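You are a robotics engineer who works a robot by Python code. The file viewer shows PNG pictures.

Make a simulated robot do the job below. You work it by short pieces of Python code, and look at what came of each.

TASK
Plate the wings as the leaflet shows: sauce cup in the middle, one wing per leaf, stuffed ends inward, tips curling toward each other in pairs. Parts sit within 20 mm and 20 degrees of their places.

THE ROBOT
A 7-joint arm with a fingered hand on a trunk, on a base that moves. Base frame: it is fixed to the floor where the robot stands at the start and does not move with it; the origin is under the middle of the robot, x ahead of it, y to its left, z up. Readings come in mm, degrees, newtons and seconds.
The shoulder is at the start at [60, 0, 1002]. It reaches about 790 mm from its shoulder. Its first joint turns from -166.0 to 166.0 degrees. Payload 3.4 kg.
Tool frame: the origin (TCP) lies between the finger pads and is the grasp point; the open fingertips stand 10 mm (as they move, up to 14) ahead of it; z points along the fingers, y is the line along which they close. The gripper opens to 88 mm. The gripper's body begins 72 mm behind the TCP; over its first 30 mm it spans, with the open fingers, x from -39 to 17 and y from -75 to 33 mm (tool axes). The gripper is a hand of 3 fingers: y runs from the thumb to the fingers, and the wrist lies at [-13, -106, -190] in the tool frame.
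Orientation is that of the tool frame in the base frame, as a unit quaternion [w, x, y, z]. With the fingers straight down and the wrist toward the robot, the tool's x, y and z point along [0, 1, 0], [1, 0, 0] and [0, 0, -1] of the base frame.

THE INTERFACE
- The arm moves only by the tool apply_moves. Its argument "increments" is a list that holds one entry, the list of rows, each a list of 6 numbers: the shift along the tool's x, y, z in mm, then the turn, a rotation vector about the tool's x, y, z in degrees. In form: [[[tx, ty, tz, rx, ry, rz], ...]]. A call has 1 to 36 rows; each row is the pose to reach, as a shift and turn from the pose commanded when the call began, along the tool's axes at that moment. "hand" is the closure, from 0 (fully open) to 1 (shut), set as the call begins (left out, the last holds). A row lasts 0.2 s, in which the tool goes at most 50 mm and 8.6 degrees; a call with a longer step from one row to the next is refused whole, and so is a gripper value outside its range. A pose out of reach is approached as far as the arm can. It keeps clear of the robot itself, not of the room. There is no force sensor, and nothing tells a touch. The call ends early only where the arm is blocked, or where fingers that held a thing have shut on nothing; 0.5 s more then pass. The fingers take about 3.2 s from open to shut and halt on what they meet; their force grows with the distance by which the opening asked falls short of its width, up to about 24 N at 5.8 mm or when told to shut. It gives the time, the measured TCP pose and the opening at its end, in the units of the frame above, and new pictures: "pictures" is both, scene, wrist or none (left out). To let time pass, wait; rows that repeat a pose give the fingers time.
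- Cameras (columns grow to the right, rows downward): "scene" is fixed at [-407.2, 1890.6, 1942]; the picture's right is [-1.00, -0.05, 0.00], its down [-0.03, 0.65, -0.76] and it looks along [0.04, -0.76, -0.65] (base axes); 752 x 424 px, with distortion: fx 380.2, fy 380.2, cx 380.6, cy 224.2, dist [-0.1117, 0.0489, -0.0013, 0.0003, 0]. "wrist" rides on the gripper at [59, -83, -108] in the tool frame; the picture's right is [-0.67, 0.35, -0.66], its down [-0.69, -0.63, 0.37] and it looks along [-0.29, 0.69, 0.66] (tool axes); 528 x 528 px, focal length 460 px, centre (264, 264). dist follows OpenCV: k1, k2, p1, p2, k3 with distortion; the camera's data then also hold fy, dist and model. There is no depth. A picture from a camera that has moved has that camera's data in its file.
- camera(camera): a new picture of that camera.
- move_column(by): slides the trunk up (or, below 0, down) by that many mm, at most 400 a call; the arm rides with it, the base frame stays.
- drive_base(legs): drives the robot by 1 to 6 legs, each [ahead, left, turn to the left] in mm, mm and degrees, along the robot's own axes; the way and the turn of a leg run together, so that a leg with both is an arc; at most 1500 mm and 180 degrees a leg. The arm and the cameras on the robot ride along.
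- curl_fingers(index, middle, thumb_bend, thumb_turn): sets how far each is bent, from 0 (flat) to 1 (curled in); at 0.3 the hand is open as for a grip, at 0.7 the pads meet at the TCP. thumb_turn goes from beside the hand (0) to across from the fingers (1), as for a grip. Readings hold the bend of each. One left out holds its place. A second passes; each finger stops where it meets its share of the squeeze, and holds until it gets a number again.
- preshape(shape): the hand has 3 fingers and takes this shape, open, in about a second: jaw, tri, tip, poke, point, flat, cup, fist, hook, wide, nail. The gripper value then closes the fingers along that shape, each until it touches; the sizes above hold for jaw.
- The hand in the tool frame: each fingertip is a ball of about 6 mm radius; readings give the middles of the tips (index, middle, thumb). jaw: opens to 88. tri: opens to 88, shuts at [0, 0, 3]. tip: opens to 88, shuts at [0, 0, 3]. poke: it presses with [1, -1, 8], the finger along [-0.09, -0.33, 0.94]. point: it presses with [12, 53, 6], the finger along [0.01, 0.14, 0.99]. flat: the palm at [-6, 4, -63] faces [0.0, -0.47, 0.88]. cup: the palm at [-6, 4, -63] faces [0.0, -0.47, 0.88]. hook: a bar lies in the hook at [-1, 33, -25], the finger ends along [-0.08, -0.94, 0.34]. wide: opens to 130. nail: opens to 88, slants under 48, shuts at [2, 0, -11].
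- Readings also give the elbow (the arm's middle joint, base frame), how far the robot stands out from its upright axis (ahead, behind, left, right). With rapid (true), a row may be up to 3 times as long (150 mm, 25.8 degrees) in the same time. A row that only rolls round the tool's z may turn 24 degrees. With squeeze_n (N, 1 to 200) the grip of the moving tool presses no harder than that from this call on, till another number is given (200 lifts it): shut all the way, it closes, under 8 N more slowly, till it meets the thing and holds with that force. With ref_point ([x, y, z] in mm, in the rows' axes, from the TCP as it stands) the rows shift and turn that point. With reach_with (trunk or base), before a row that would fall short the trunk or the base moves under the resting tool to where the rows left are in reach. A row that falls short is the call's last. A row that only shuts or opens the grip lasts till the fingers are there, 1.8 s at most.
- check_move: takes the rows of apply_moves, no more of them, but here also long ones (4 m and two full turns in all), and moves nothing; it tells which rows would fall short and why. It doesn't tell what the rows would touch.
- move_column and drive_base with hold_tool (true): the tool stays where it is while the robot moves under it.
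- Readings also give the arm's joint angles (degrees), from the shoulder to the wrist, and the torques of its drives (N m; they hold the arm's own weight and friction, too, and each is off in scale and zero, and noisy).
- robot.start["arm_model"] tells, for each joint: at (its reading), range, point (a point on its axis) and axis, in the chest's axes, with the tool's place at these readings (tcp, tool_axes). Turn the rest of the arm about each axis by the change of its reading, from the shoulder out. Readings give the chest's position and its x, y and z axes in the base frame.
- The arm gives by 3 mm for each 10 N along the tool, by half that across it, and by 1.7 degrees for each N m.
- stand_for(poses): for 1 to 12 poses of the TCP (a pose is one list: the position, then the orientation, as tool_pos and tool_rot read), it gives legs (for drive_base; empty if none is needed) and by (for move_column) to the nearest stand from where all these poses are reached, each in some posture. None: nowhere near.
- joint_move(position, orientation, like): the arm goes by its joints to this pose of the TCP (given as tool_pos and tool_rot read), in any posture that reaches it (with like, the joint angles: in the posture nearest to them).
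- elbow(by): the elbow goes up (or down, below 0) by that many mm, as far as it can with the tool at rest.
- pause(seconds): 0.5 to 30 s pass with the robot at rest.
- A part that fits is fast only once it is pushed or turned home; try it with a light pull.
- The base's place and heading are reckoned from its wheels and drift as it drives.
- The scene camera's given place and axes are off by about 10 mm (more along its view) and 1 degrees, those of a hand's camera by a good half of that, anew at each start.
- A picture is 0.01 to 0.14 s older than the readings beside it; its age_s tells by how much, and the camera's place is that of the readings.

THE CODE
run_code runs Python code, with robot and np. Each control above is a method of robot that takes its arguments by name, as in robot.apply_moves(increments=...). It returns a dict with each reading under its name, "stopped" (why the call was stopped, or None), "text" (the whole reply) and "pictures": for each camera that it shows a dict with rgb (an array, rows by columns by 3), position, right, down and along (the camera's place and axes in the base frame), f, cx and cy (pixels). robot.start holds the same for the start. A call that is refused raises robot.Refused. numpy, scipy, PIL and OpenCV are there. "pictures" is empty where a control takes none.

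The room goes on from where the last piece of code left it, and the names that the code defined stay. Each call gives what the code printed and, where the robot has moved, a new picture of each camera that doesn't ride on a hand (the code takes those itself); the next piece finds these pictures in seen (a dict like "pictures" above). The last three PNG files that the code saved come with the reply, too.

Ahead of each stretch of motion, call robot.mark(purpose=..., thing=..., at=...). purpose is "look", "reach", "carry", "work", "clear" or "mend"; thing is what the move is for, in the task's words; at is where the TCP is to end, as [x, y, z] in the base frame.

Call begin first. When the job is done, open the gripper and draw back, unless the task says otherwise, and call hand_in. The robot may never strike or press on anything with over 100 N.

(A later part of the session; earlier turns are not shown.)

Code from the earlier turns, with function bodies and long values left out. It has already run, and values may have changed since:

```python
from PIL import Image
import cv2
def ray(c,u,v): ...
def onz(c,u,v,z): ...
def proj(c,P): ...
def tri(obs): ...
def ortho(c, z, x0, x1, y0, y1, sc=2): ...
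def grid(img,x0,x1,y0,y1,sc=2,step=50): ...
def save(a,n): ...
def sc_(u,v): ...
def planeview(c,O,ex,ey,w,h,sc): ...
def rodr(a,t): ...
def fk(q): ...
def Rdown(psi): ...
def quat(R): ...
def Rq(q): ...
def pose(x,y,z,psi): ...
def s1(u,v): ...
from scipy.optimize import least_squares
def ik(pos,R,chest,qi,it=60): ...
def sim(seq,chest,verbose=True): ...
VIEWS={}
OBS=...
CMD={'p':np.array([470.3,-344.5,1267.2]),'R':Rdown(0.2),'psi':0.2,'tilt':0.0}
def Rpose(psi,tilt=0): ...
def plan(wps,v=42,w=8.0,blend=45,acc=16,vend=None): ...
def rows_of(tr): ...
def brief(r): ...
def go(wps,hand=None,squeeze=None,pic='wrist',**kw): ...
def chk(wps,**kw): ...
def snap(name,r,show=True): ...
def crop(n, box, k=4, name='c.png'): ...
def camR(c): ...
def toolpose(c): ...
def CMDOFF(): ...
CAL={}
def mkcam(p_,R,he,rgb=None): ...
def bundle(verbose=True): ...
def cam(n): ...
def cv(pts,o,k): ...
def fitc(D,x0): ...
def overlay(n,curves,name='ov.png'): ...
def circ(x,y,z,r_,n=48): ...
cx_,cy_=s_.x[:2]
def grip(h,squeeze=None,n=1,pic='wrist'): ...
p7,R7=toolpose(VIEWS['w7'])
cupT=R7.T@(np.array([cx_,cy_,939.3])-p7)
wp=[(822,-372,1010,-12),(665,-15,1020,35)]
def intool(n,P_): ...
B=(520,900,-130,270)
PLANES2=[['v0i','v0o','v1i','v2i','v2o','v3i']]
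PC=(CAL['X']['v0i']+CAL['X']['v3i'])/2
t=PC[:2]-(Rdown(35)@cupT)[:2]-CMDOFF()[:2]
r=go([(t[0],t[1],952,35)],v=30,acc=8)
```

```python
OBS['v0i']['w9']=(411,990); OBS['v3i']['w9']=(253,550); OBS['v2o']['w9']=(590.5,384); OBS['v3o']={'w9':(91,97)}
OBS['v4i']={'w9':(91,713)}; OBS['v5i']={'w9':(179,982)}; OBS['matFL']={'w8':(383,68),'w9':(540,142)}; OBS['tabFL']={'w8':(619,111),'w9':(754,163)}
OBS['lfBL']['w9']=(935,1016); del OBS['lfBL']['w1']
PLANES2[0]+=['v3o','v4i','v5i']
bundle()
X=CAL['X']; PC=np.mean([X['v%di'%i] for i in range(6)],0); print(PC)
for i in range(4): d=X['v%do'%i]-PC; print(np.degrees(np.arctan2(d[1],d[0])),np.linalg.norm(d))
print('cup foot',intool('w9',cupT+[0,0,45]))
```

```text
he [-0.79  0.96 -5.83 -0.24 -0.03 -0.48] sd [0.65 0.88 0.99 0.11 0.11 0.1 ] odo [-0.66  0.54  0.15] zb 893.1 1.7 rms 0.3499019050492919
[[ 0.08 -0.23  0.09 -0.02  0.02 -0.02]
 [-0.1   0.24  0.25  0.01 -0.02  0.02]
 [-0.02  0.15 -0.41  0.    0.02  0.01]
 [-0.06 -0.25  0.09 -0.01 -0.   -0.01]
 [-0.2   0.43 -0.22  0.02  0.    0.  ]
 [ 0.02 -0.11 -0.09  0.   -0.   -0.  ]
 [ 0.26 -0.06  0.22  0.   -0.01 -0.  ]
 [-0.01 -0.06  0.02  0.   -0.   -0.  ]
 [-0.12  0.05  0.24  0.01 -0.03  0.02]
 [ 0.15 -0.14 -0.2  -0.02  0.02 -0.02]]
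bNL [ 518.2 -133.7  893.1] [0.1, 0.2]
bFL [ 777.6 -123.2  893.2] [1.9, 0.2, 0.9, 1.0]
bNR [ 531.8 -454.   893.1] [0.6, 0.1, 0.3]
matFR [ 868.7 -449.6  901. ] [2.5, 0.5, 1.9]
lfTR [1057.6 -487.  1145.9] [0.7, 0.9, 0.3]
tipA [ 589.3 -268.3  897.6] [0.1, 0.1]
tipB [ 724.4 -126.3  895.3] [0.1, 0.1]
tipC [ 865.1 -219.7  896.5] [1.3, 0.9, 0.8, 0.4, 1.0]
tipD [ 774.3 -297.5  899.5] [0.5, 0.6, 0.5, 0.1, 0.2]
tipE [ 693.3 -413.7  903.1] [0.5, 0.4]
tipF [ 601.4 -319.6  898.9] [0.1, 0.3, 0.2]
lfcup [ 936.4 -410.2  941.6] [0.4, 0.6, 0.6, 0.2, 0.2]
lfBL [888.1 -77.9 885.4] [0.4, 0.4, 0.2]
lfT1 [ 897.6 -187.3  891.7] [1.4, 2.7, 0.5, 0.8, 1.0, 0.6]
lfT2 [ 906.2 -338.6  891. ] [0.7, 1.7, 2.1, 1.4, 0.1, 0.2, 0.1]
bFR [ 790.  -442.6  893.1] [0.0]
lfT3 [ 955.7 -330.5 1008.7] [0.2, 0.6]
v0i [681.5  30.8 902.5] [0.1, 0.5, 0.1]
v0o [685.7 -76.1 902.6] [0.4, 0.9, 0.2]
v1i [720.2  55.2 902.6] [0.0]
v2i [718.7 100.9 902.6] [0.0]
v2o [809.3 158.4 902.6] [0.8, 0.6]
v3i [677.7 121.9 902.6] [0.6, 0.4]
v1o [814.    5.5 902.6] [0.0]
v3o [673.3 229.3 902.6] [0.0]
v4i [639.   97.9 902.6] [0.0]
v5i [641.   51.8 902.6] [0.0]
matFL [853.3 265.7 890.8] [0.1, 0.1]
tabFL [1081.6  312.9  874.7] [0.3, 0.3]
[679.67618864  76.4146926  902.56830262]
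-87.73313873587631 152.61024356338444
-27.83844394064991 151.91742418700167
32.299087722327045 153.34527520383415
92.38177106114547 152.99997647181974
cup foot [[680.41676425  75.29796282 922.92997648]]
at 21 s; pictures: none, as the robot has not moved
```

```python
r=go([(CMD['p'][0]-0.7,CMD['p'][1]+1.0,930.5,35)],v=12,acc=5); c=snap('w10',r,False)
overlay('w10',[intool('w10',circ(*cupT,26.7)),intool('w10',circ(cupT[0],cupT[1],cupT[2]+44.3,25.5))]+[CAL['X'][k] for k in ['v0i','v4i','v5i','v3i','v3o']])
# target layout from the leaflet
La=np.array([CAL['X'][k] for k in CAL['X'] if k.startswith('auto') or k.startswith('lf')]); m=La.mean(0); nrm=np.linalg.svd(La-m)[2][2]
exl=np.cross(nrm,[0,0,1]); exl/=np.linalg.norm(exl); exl*=-np.sign(exl[1]); eyl=np.cross(nrm,exl); eyl*=-np.sign(eyl[2])
a=planeview(cam('w7'),CAL['X']['lfcup']-55*exl-55*eyl,exl,eyl,110,110,9); a=np.ascontiguousarray(a)
for k in range(3): 
    d=np.array([np.cos(k*np.pi/3),np.sin(k*np.pi/3)])*480; cv2.line(a,tuple((495+d).astype(int)),tuple((495-d).astype(int)),(0,200,255),1)
save(a,'leaf.png')
```

```text
t 21.9 stopped None pos [677.5, 79.7, 936.0] cmd [676.   79.8 930.5] psi 35.0 roterr [ 0.25 -0.26 -0.13] width 45.3 
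  q [-10.3, 17.3, 1.2, 123.0, 71.3, 14.4, -89.8] tips [[5.0, 27.4, 4.1], [-10.0, 27.8, 3.5], [0.1, -31.0, 3.2]] chest [209.9, -60.8, 1101.8]
at 22 s; pictures: scene, ov.png, leaf.png
```

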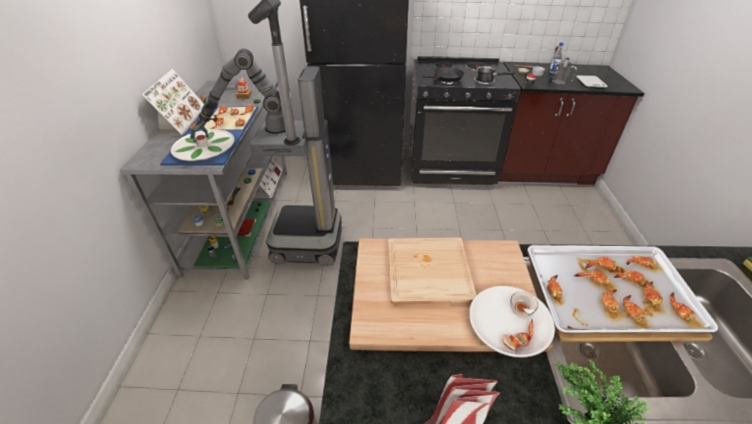

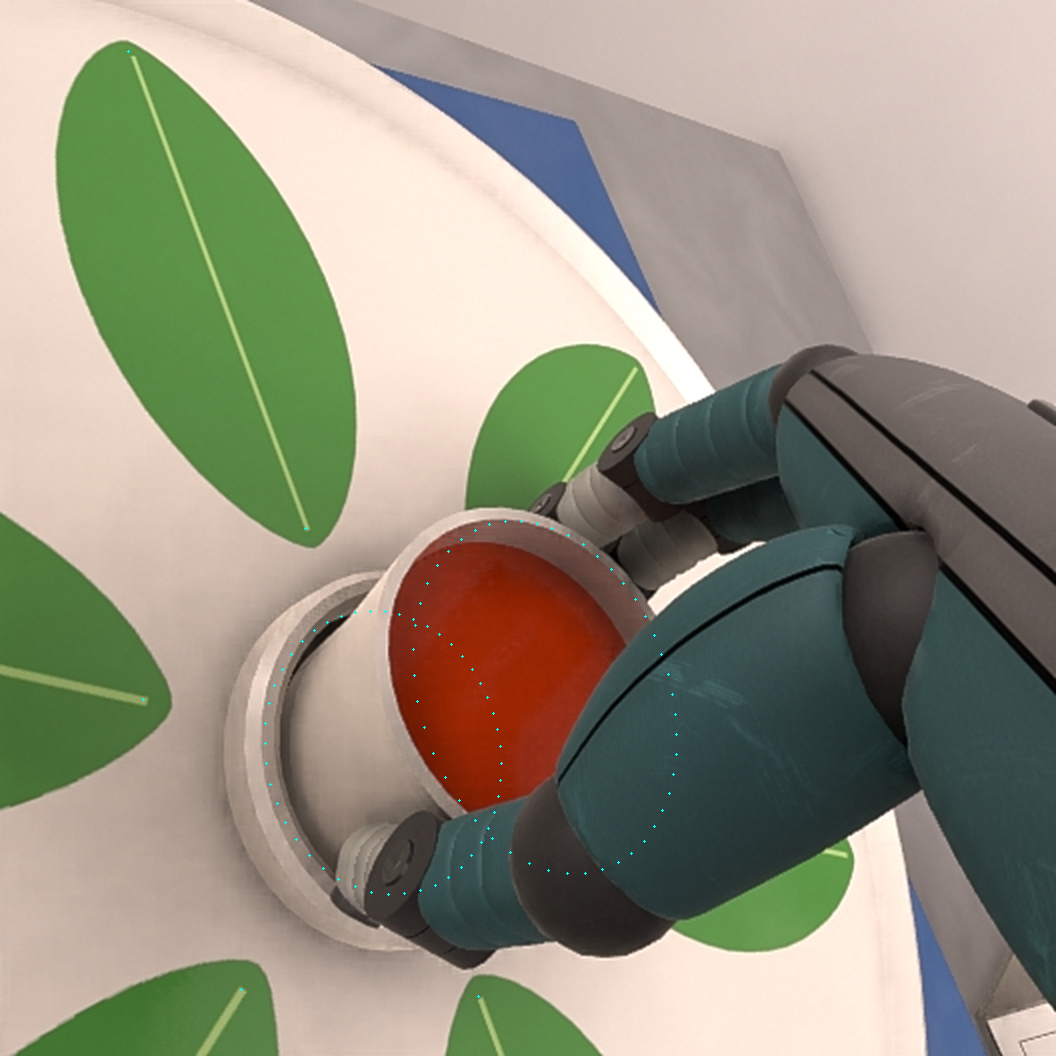

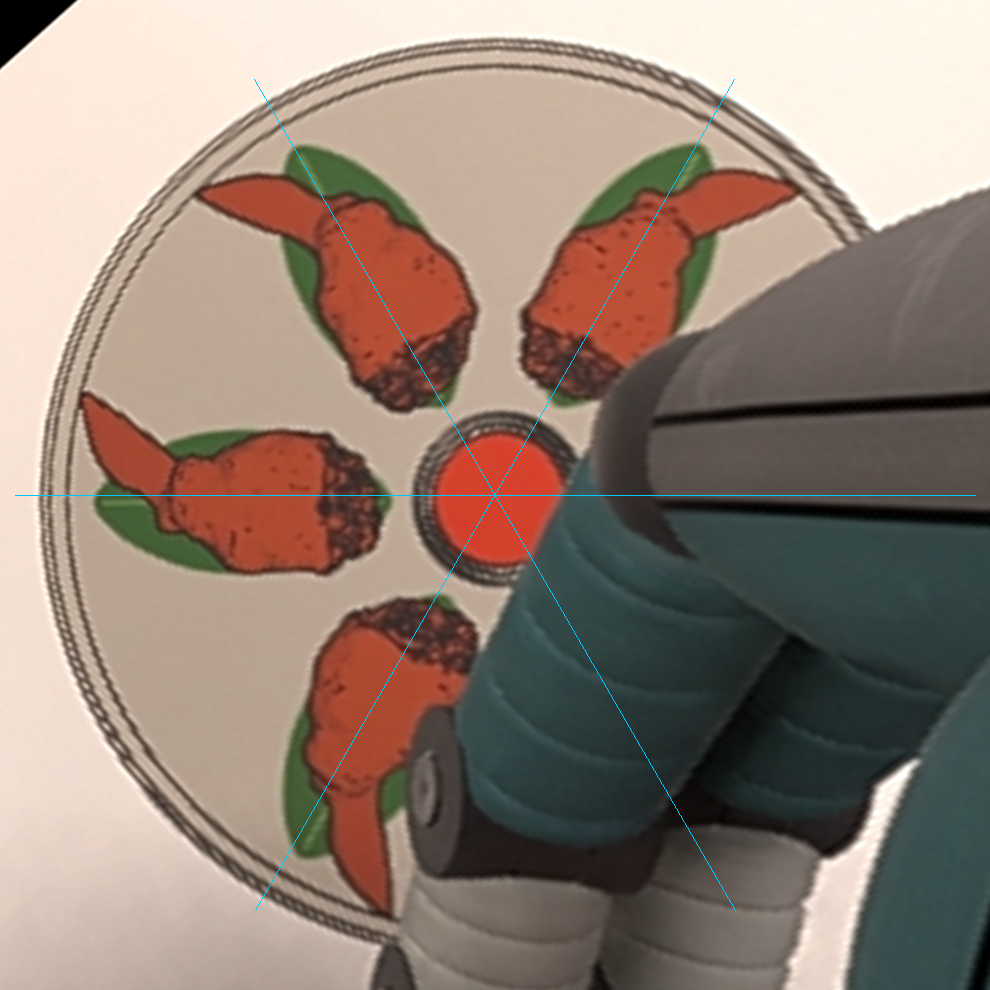

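```python
print(r['text'])
OBS['v0i']['w10']=(480,997); OBS['v3i']['w10']=(307.5,531); OBS['v2o']['w10']=(636,368); OBS['v3o']['w10']=(133,56)
OBS['v4i']['w10']=(147,702); OBS['v5i']['w10']=(243,990); OBS['matFL']['w10']=(576,121); OBS['tabFL']['w10']=(780,151); OBS['lfBL']['w10']=(988,1018); OBS['v1o']['w10']=(847,854)
del VIEWS['w10']['cmd_p']
bundle(False); print(cam('w10')['p'],cam('w9')['p'],toolpose(VIEWS['w10'])[0])
for k,o in OBS.items():
    if 'w10' in o: print(k,np.round(2*proj(cam('w10'),CAL['X'][k])[0]-o['w10'],1))
crop('w10',(210,490,690,960),2,'c.png'); crop('w9',(210,490,690,960),2,'c2.png')
Image.fromarray(seen['scene']['rgb']).crop((160,105,240,170)).resize((960,780),Image.LANCZOS).save('s0.png')
```

```text
time: 21.9
tool_pos: [677.5, 79.7, 936.0]
tool_rot: [0.001, 0.463, 0.887, 0.003]
width: 45.3
shape: jaw
bend: [0.5, 0.5, 0.49, 1.0]
fingertips: [[5.0, 27.4, 4.1], [-10.0, 27.8, 3.5], [0.1, -31.0, 3.2]]
joint angles: [-10.3, 17.3, 1.2, 123.0, 71.3, 14.4, -89.8]
joint torques: [0.86, -3.77, -0.55, -2.39, -0.06, -0.67, -0.2]
elbow: [378.7, -37.4, 1341.7]
joints allow a turn about the tool's z of: [10.0, -180.0]
trunk travel left (down, up): [-575.0, 15.0]
robot x, y, heading: [211.2, -62.6, 0.2]
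stands out: [523.0, 277.0, 267.0, 267.0]
chest position: [209.9, -60.8, 1101.8]
chest axes: [[1.0, 0.0029, 0.0012], [-0.0029, 1.0, -0.0006], [-0.0012, 0.0006, 1.0]]
he [-0.83  0.97 -5.97 -0.25 -0.07 -0.43] sd [0.64 0.88 0.99 0.11 0.1  0.09] odo [-0.27  0.87  0.13] zb 893.5 1.6 rms 0.3584372416789145
[677.00779383  79.01939721 934.61924941] [679.21096177  76.35022423 951.67941219] [677.43160552  78.97114592 935.17848656]
lfBL [0. 1.]
v0i [0.1 0. ]
v2o [-0.1 -0.5]
v3i [0. 0.]
v1o [-0.6  0. ]
v3o [-0.5  0.3]
v4i [-0.1 -0.2]
v5i [ 0.6 -0.1]
matFL [-0.2 -0. ]
tabFL [-0.2 -0.1]
at 22 s; pictures: c.png, c2.png, s0.png
```

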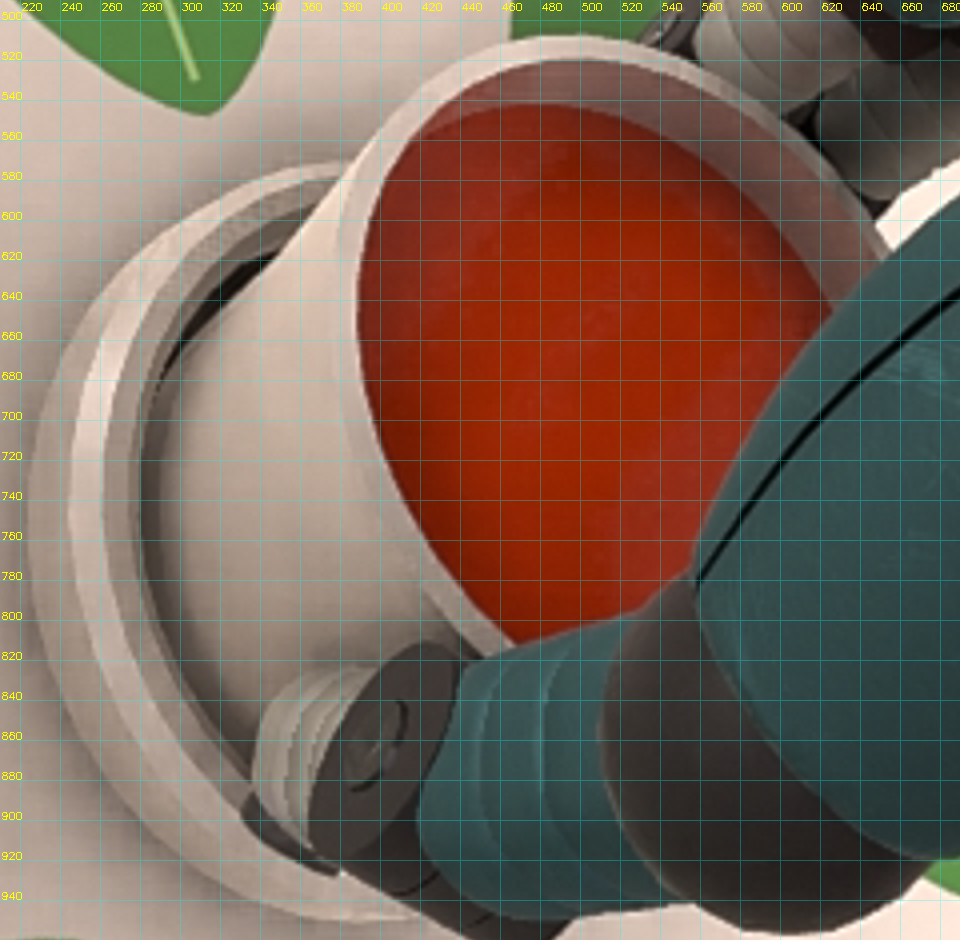

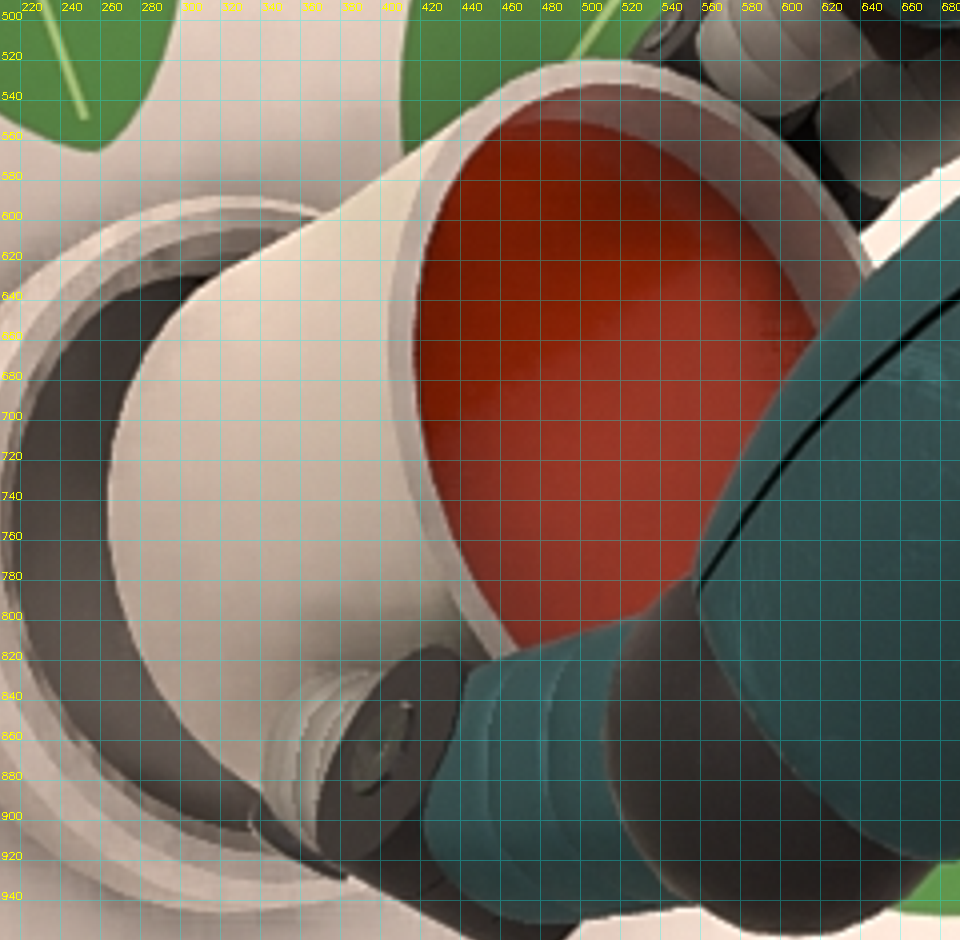

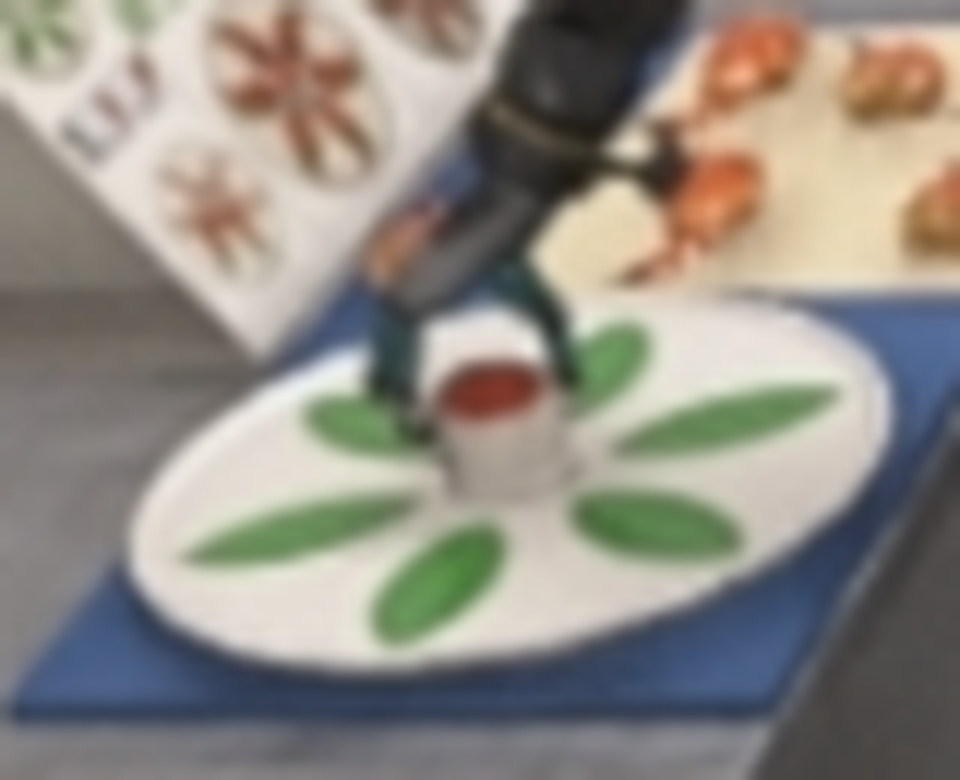

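```python
def onpl(c,u,v,P0,n):
    o,d=ray(c,u/2,v/2); return o+d*((P0-o)@n)/(d@n)
def fitcup(nm,rimp,footp,x0,rf=25.5):
    c=cam(nm)
    def f(x):
        n=np.array([x[3],x[4],1.]); n/=np.linalg.norm(n); T=x[:3]; F=T-45*n
        return [np.linalg.norm(onpl(c,u,v,T,n)-T)-26.7 for u,v in rimp]+[np.linalg.norm(onpl(c,u,v,F,n)-F)-rf for u,v in footp]
    s_=least_squares(f,x0); x=s_.x; n=np.array([x[3],x[4],1.]); n/=np.linalg.norm(n)
    print(nm,'top',np.round(x[:3],1),'foot',np.round(x[:3]-45*n,1),'tilt',np.round(np.degrees(x[3:]),1),'res',np.round(np.std(s_.fun),2),'foot in tool',np.round(c['R'].T@(x[:3]-45*n-c['p']),1))
fitcup('w9',cv([(600,72),(500,100),(430,190),(402,340),(420,490),(505,640),(720,110),(850,265)],(210,490),2),cv([(108,510),(130,385),(190,300),(130,635),(210,755)],(210,490),2),[680,76,968,0,0])
fitcup('w10',cv([(570,47),(450,95),(375,185),(348,330),(395,510),(490,640),(700,82),(800,155),(870,245)],(210,490),2),cv([(162,385),(215,312),(255,280)],(210,490),2),[680,76,950,0,0])
# ring: inner floor edge in w9, top inner/outer edges
def rad(nm,pts,z): return np.round([np.linalg.norm(onz(cam(nm),u/2,v/2,z)[:2]-PC[:2]) for u,v in pts],1)
PC=np.mean([CAL['X']['v%di'%i] for i in range(6)],0); print(PC)
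for z in (899,901,903): print('floor edge',z,rad('w9',cv([(200,275),(100,320),(40,420),(20,530),(60,690),(150,795),(240,830)],(210,490),2),z))
for z in (905,907,909,911): print('top inner',z,rad('w10',cv([(335,177),(200,250),(125,370),(103,500),(140,660),(230,780)],(210,490),2),z),'chamfer low',rad('w10',cv([(300,210),(200,280),(150,370),(127,500),(160,650),(240,765)],(210,490),2),z-3))
```

```text
w9 top [682.5  75.3 964.7] foot [682.2  75.  919.7] tilt [0.5 0.3] res 0.26 foot in tool [-2.8  1.6 32. ]
w10 top [679.2  80.6 947.8] foot [684.5  77.2 903.3] tilt [-6.8  4.4] res 0.14 foot in tool [-5.8  5.  31.4]
[679.54885213  76.32956405 903.36766189]
floor edge 899 [28.9 26.1 22.4 20.6 20.7 23.4 26. ]
floor edge 901 [28.3 26.  22.9 21.5 21.6 23.9 26. ]
floor edge 903 [27.7 26.  23.5 22.4 22.5 24.4 26.1]
top inner 905 [34.3 30.1 27.8 26.8 26.  26.1] chamfer low [31.8 27.7 25.  23.1 22.4 23.4]
top inner 907 [33.5 30.2 28.5 27.7 27.1 26.9] chamfer low [31.1 27.8 25.5 24.1 23.5 24.2]
top inner 909 [32.8 30.3 29.2 28.7 28.2 27.7] chamfer low [30.6 27.9 26.2 25.1 24.6 25. ]
top inner 911 [32.1 30.4 29.9 29.7 29.2 28.6] chamfer low [30.1 28.1 26.8 26.1 25.7 25.9]
at 22 s; pictures: none, as the robot has not moved
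```

```python
def raw(tr,hand=None,pic='wrist'):
    tr=np.array([list(a)+[0]*(5-len(a)) for a in tr],float); a=dict(increments=[rows_of(tr)],pictures=pic)
    if hand is not None: a['hand']=hand
    r=robot.apply_moves(**a); t=tr[-1]; CMD.update(p=t[:3].copy(),psi=t[3],tilt=t[4],R=Rpose(t[3],t[4])); brief(r); return r
robot.mark(purpose='mend',thing='sauce cup',at=[677,77,931])
b=CMD['p'].copy()
r=raw([list(b+d)+[35] for d in np.array([(-2,.3,6),(-4,.8,6.5),(-4,.8,3.5),(-3,.3,1.5),(-1.7,-.3,1)])]); print(r['joint torques'])
c=snap('w11',r,False); del c['cmd_p']
overlay('w11',[intool('w11',circ(*cupT,26.7)),circ(PC[0],PC[1],947.5,26.7,16)]+[CAL['X'][k] for k in ['v0i','v4i','v5i','v3i','v3o','matFL']])
crop('w11',(210,490,690,960),2,'c.png')
```

```text
t 23.4 stopped None pos [677.5, 77.2, 932.9] cmd [674.3  79.5 931.5] psi 35.0 roterr [ 0.1  -0.05 -0.18] width 45.3 
  q [-9.9, 17.2, 1.3, 123.5, 71.5, 14.5, -90.2] tips [[5.0, 27.4, 4.1], [-10.3, 28.7, 2.7], [-0.8, -30.3, 3.9]] chest [210.2, -58.7, 1100.9]
[-0.43, -6.35, -0.26, -4.3, 0.06, 0.06, 0.07]
at 23 s; pictures: scene, ov.png, c.png
```

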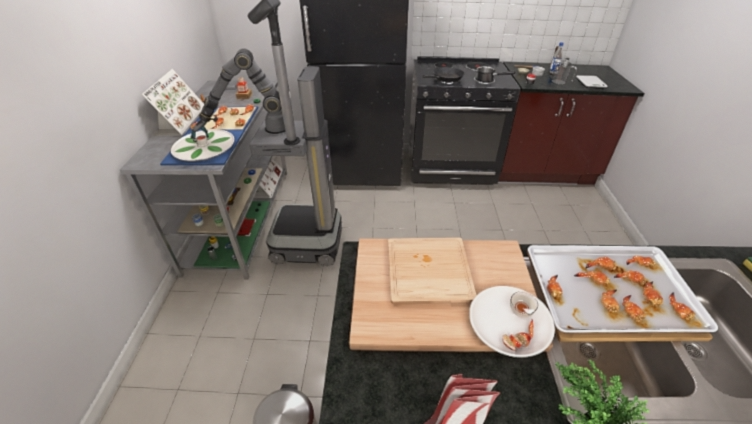

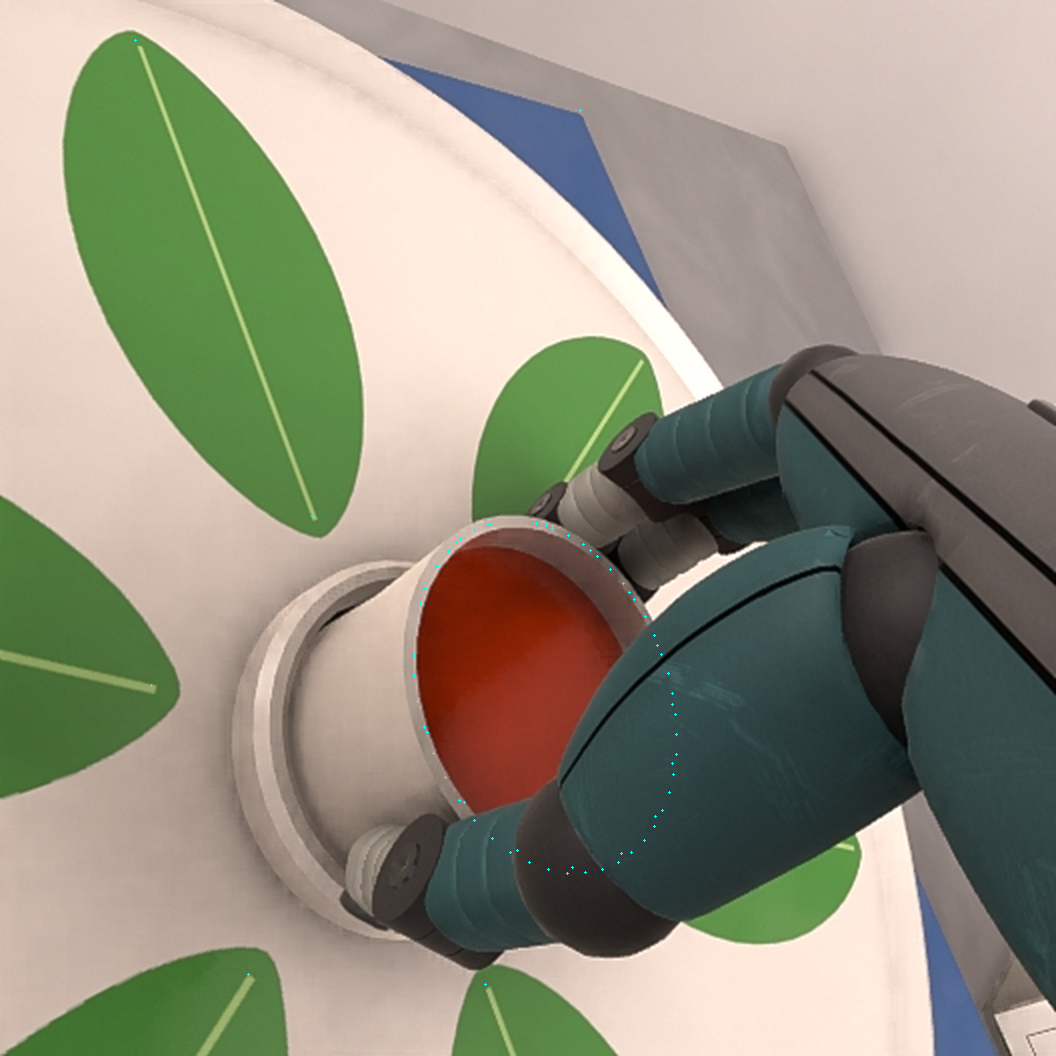

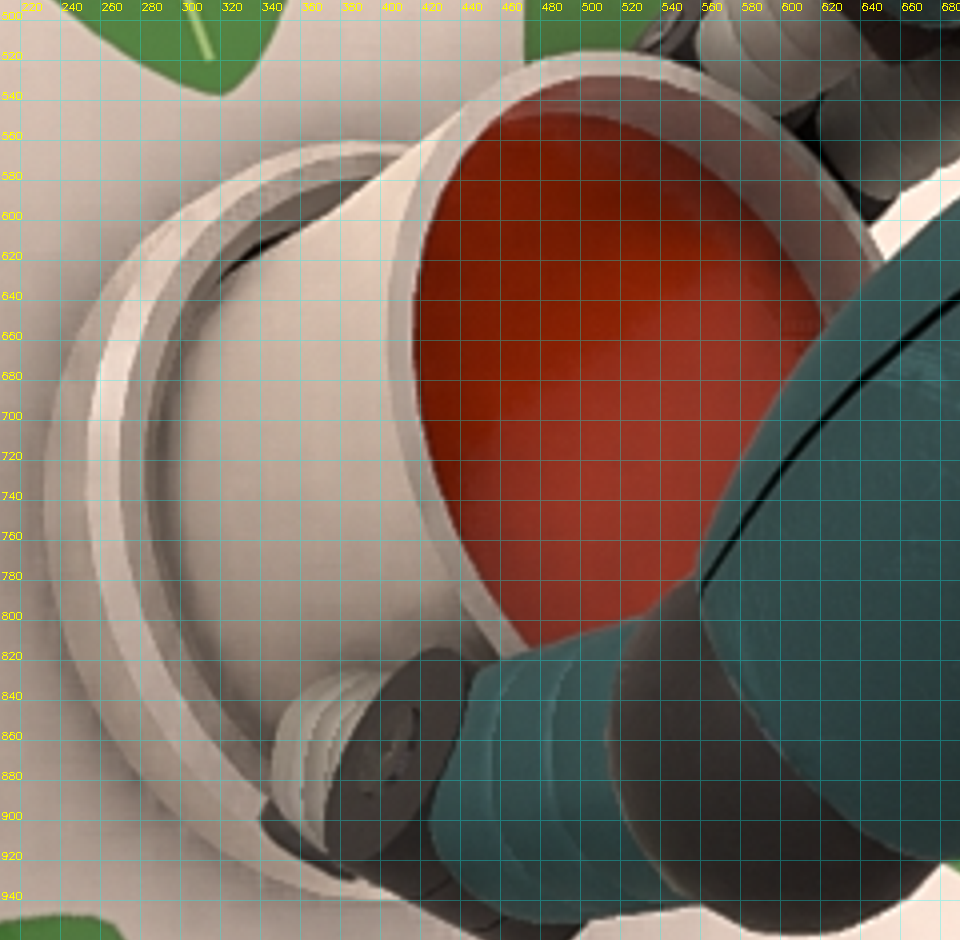

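```python
tp=np.array([(380,497),(376,470),(355,452),(330,436),(290,431),(250,440),(215,457),(180,457),(160,440),(120,410),(83,393),(88,430),(110,475),(150,500),(160,528),(190,535),(230,570),(280,572),(330,574),(350,556),(374,545)],float)
TPL=np.stack([(500-tp[:,0])*0.383-82,(501-tp[:,1])*0.383],1)   # along, toward the curl
def dens(P_,n=4):
    Q=np.roll(P_,-1,0); return np.concatenate([P_+(Q-P_)*t for t in np.arange(n)/n])
def wing3(w,zs):
    x,y,h,sg=w; T=dens(TPL); a=np.array([np.cos(np.radians(h)),np.sin(np.radians(h))]); l=np.array([-a[1],a[0]])*sg
    xy=np.array([x,y])+T[:,:1]*a+T[:,1:]*l; z=zs+np.interp(T[:,0],[-40,10,45,80],[19,19,13,5])
    return np.c_[xy,z]
WG={'A':[548,-189,-88,1],'B':[692,-206,92,-1],'C':[822,-141,-88,1],'D':[737,-375,92,-1],'E':[642,-340,-82,1],'F':[559,-396,92,-1]}
def oshow(n,z,B,sc,curves,name,step=20):
    c=cam(n); a=grid(ortho(c,z,*B,sc=sc),*B,sc=sc,step=step)
    for P_ in curves:
        P_=np.atleast_2d(P_); o=c['position']; Q=o+(P_-o)*((z-o[2])/(P_[:,2:]-o[2]))
        for x,y,_ in Q: cv2.circle(a,(int((B[3]-y)*sc),int((B[1]-x)*sc)),1,(0,0,255),-1)
    save(a,name)
B=(500,890,-460,-80)
for i,n in enumerate(['w1','w2','w3']): oshow(n,912,B,2.8,[wing3(w,893.5) for w in WG.values()],'o%d.png'%i,50)
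```

```text
at 23 s; pictures: o0.png, o1.png, o2.png
```

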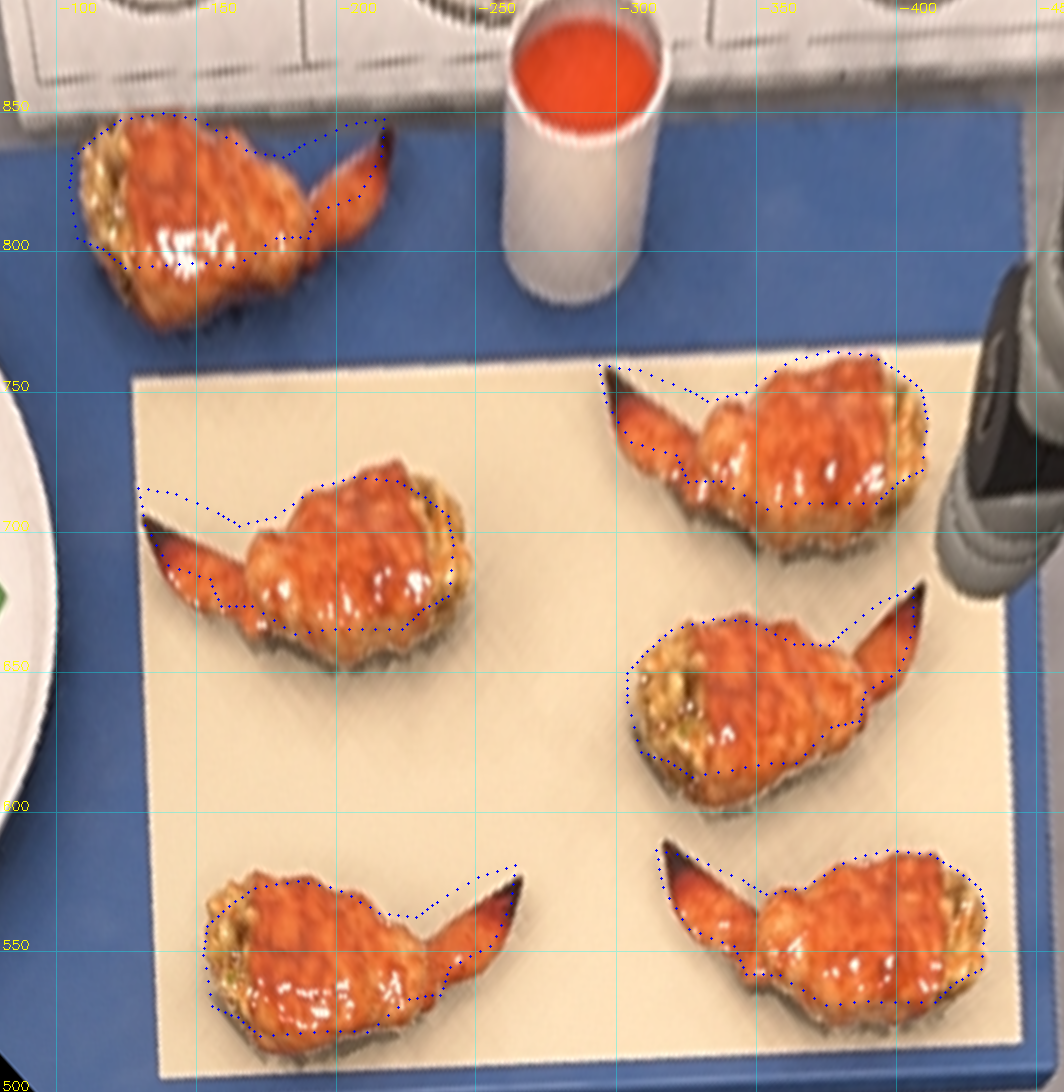

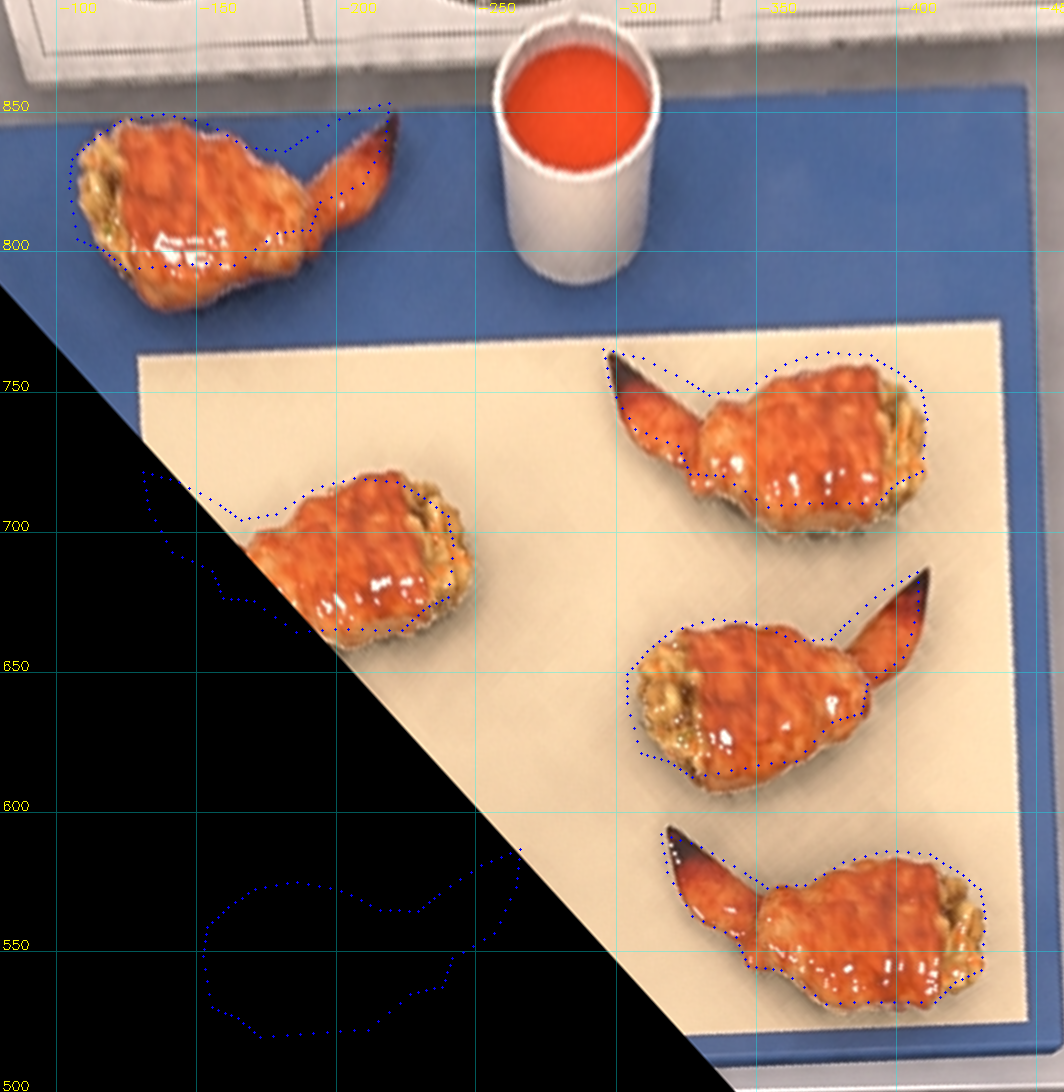

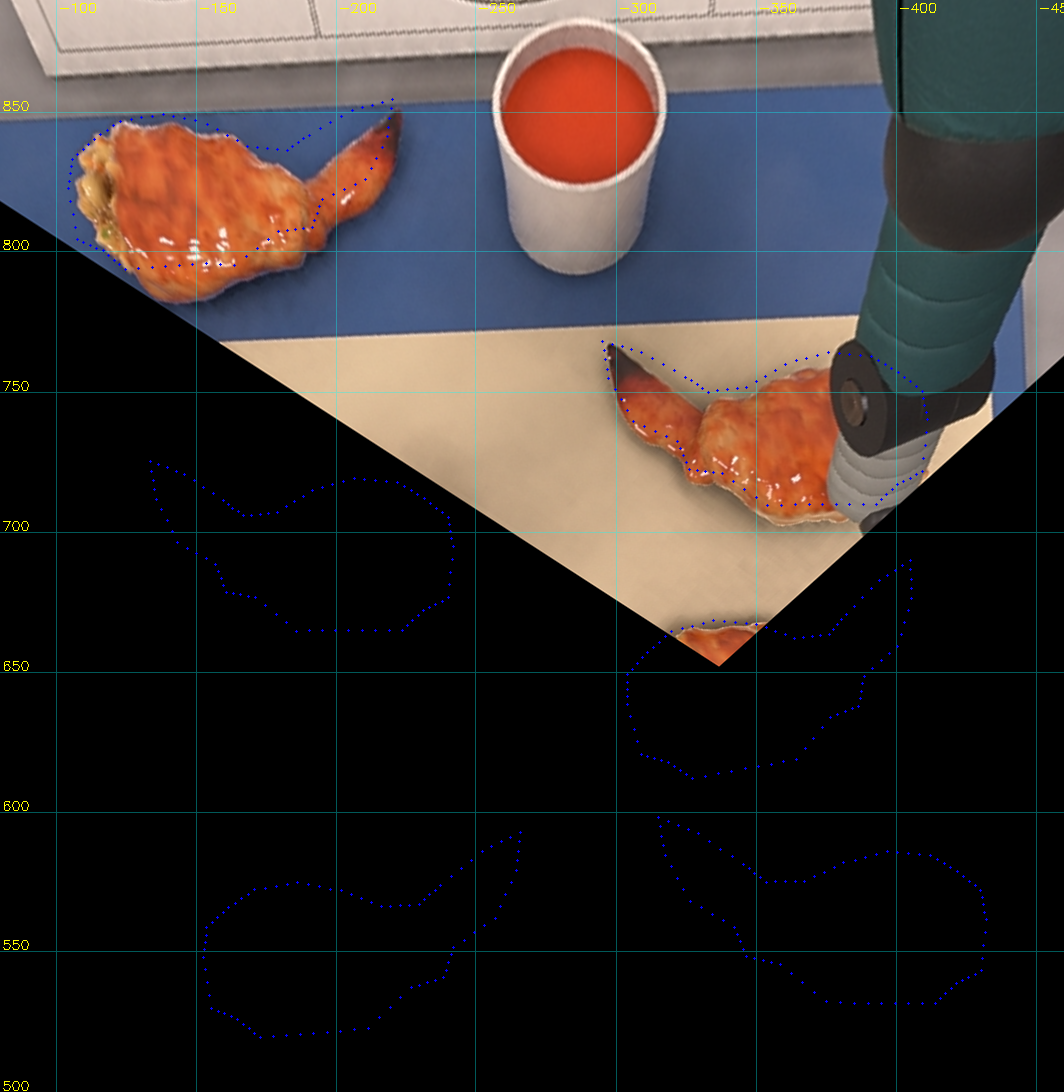

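```python
WG={'A':[549,-188,-91,1],'B':[693.5,-210,99,-1],'C':[817,-143,-85.4,1],'D':[733,-374,89,-1],'E':[640.5,-341,-80.5,1],'F':[558,-396.5,88,-1]}
LH=[-87.7+60*i for i in range(6)]
def uvec(h): return np.array([np.cos(np.radians(h)),np.sin(np.radians(h))])
LG=[[*(PC[:2]+83*uvec(h)),h,1-2*(i%2)] for i,h in enumerate(LH)]
OFF=np.array([2.0,-1.8])
def tcp_for(w,psi): return np.array(w[:2])+1.0*uvec(w[2])+1.5*Rdown(psi)[:2,0]-OFF
robot.mark(purpose='clear',thing='sauce cup',at=[677,77,990])
r=grip(0.1,pic='none')
psi=WG['C'][2]+90; t=tcp_for(WG['C'],psi)
wp=[(CMD['p'][0],CMD['p'][1],1005,35),(t[0]-25,t[1]+15,995,psi),(t[0]-3,t[1],960,psi)]
chk(wp)
robot.mark(purpose='reach',thing='wing 1 (curls left)',at=[float(t[0]),float(t[1]),910])
r=go(wp,blend=35); c=snap('w12',r,False)
overlay('w12',[wing3(WG['C'],891)])
def around(w,d=110): return (w[0]-d,w[0]+d,w[1]-d,w[1]+d)
oshow('w12',908,around(WG['C']),4,[wing3(WG['C'],891)],'o1.png')
```

```text
t 24.7 stopped None pos [677.6, 76.7, 932.6] cmd [674.3  79.5 931.5] psi 35.0 roterr [ 0.1  -0.05 -0.18] width 79.6 
  q [-9.8, 17.2, 1.4, 123.5, 71.7, 14.4, -90.5] tips [[5.4, 45.7, 2.8], [-9.8, 44.5, 2.1], [0.3, -46.3, 3.5]] chest [210.2, -58.7, 1100.9]
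11 every row is in reach
fingertips at the last pose, as now bent (base frame): [[860.0, -134.0, 956.0], [860.0, -149.0, 957.0], [769.0, -146.0, 957.0]]
t 27.9 stopped None pos [815.1, -142.1, 960.0] cmd [ 812.  -140.7  960. ] psi 4.6 roterr [ 0.07  0.25 -0.14] width 79.7 
  q [-1.2, 36.0, -19.3, 89.8, 49.4, 27.3, -54.4] tips [[4.7, 45.2, 4.2], [-9.8, 44.5, 2.1], [0.3, -46.3, 3.5]] chest [210.5, -59.0, 1101.1]
at 28 s; pictures: scene, ov.png, o1.png
```

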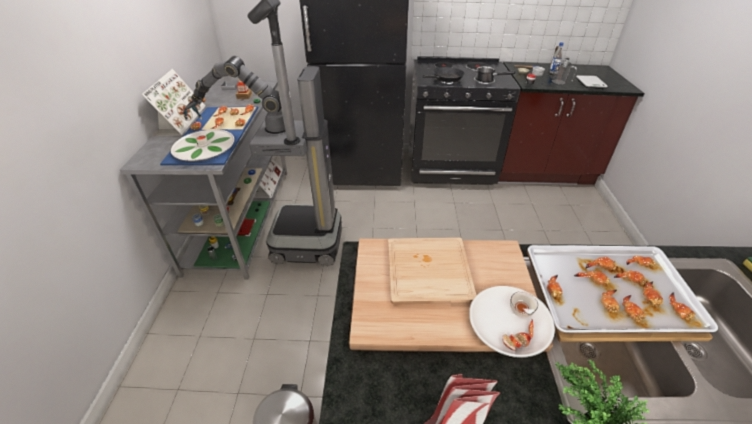

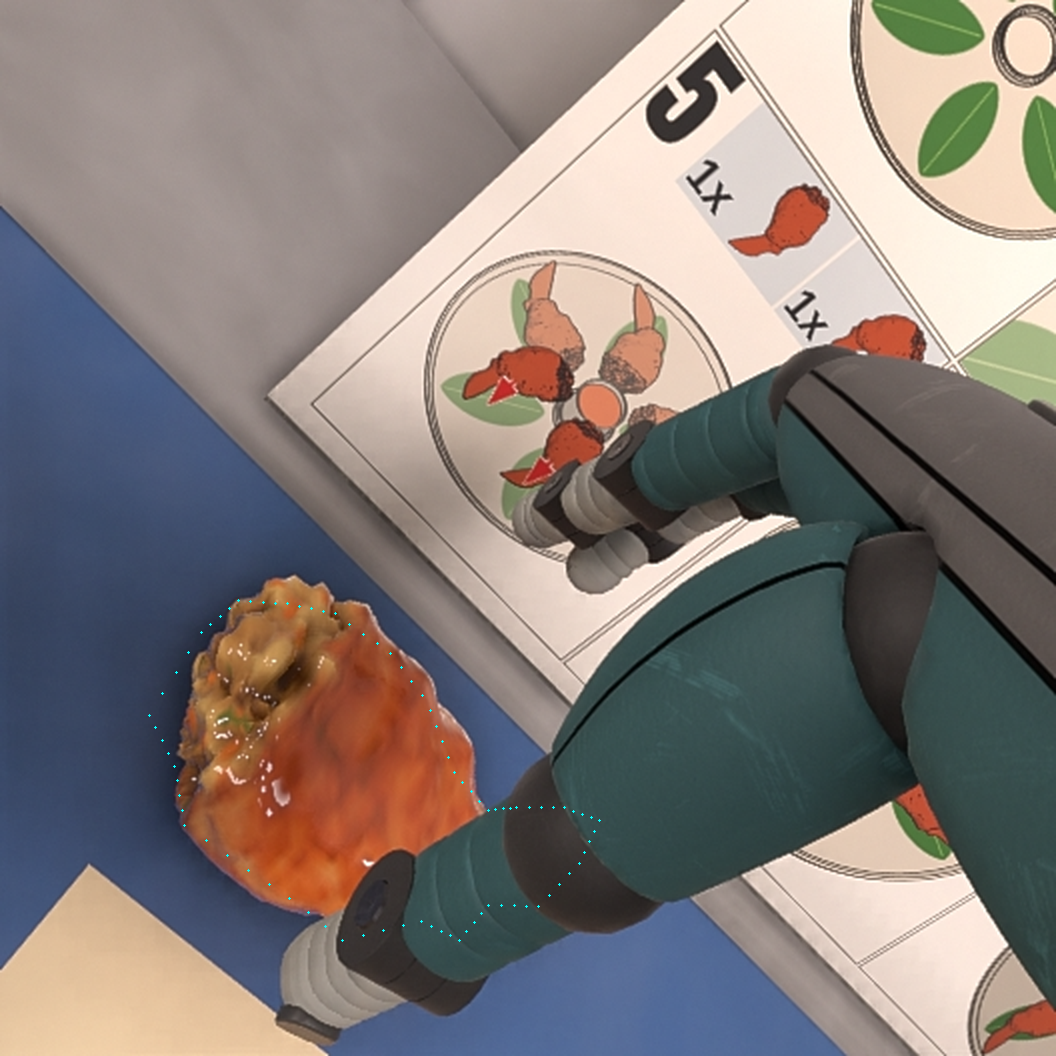

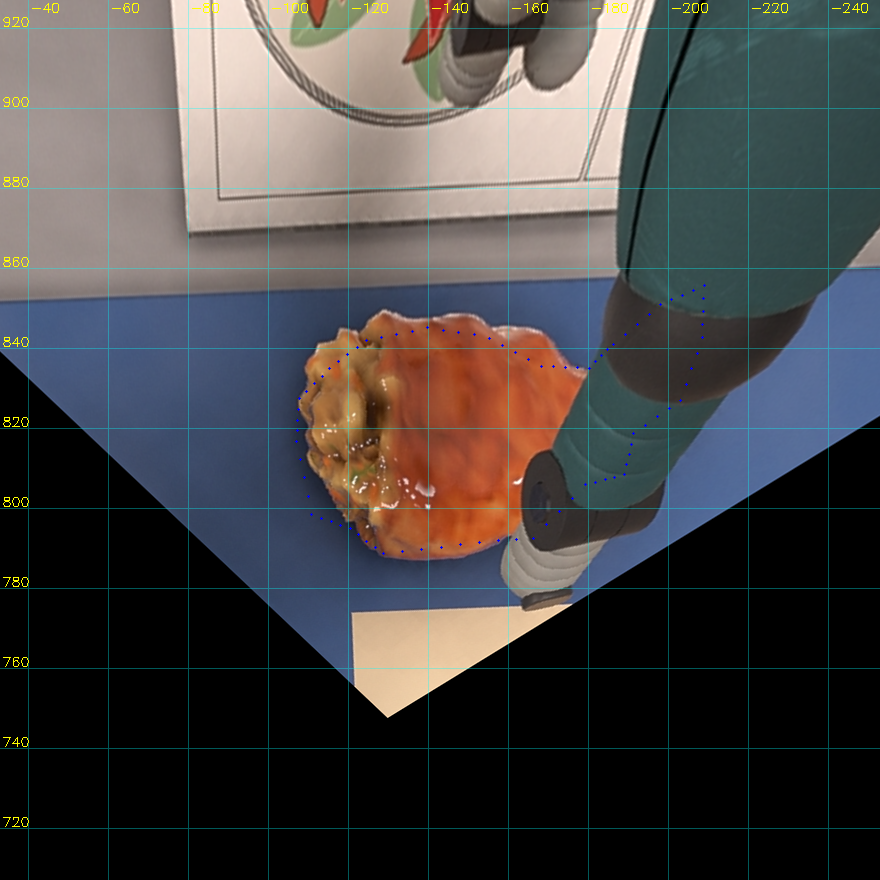

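```python
r=go([(t[0],t[1],909,psi)],pic='none',acc=12)
r=grip(1,12); c=snap('w13',r,False)
overlay('w13',[wing3(WG['C'],891)])
```

```text
t 29.3 stopped None pos [818.3, -142.6, 909.2] cmd [ 815.  -140.7  909. ] psi 4.6 roterr [ 0.07  0.25 -0.14] width 79.7 
  q [3.9, 41.7, -12.4, 89.7, 54.8, 21.2, -62.0] tips [[4.7, 45.2, 4.2], [-9.8, 44.5, 2.1], [0.3, -46.3, 3.5]] chest [210.5, -59.0, 1101.1]
t 31.5 stopped None pos [817.9, -141.2, 908.8] cmd [ 815.  -140.7  909. ] psi 4.6 roterr [ 0.07  0.25 -0.14] width 53.5 
  q [3.9, 41.8, -12.4, 89.6, 54.8, 21.1, -62.0] tips [[5.7, 34.0, 4.7], [-9.2, 29.5, 3.1], [0.5, -27.2, 2.6]] chest [210.6, -59.0, 1101.1]
at 32 s; pictures: scene, ov.png
```

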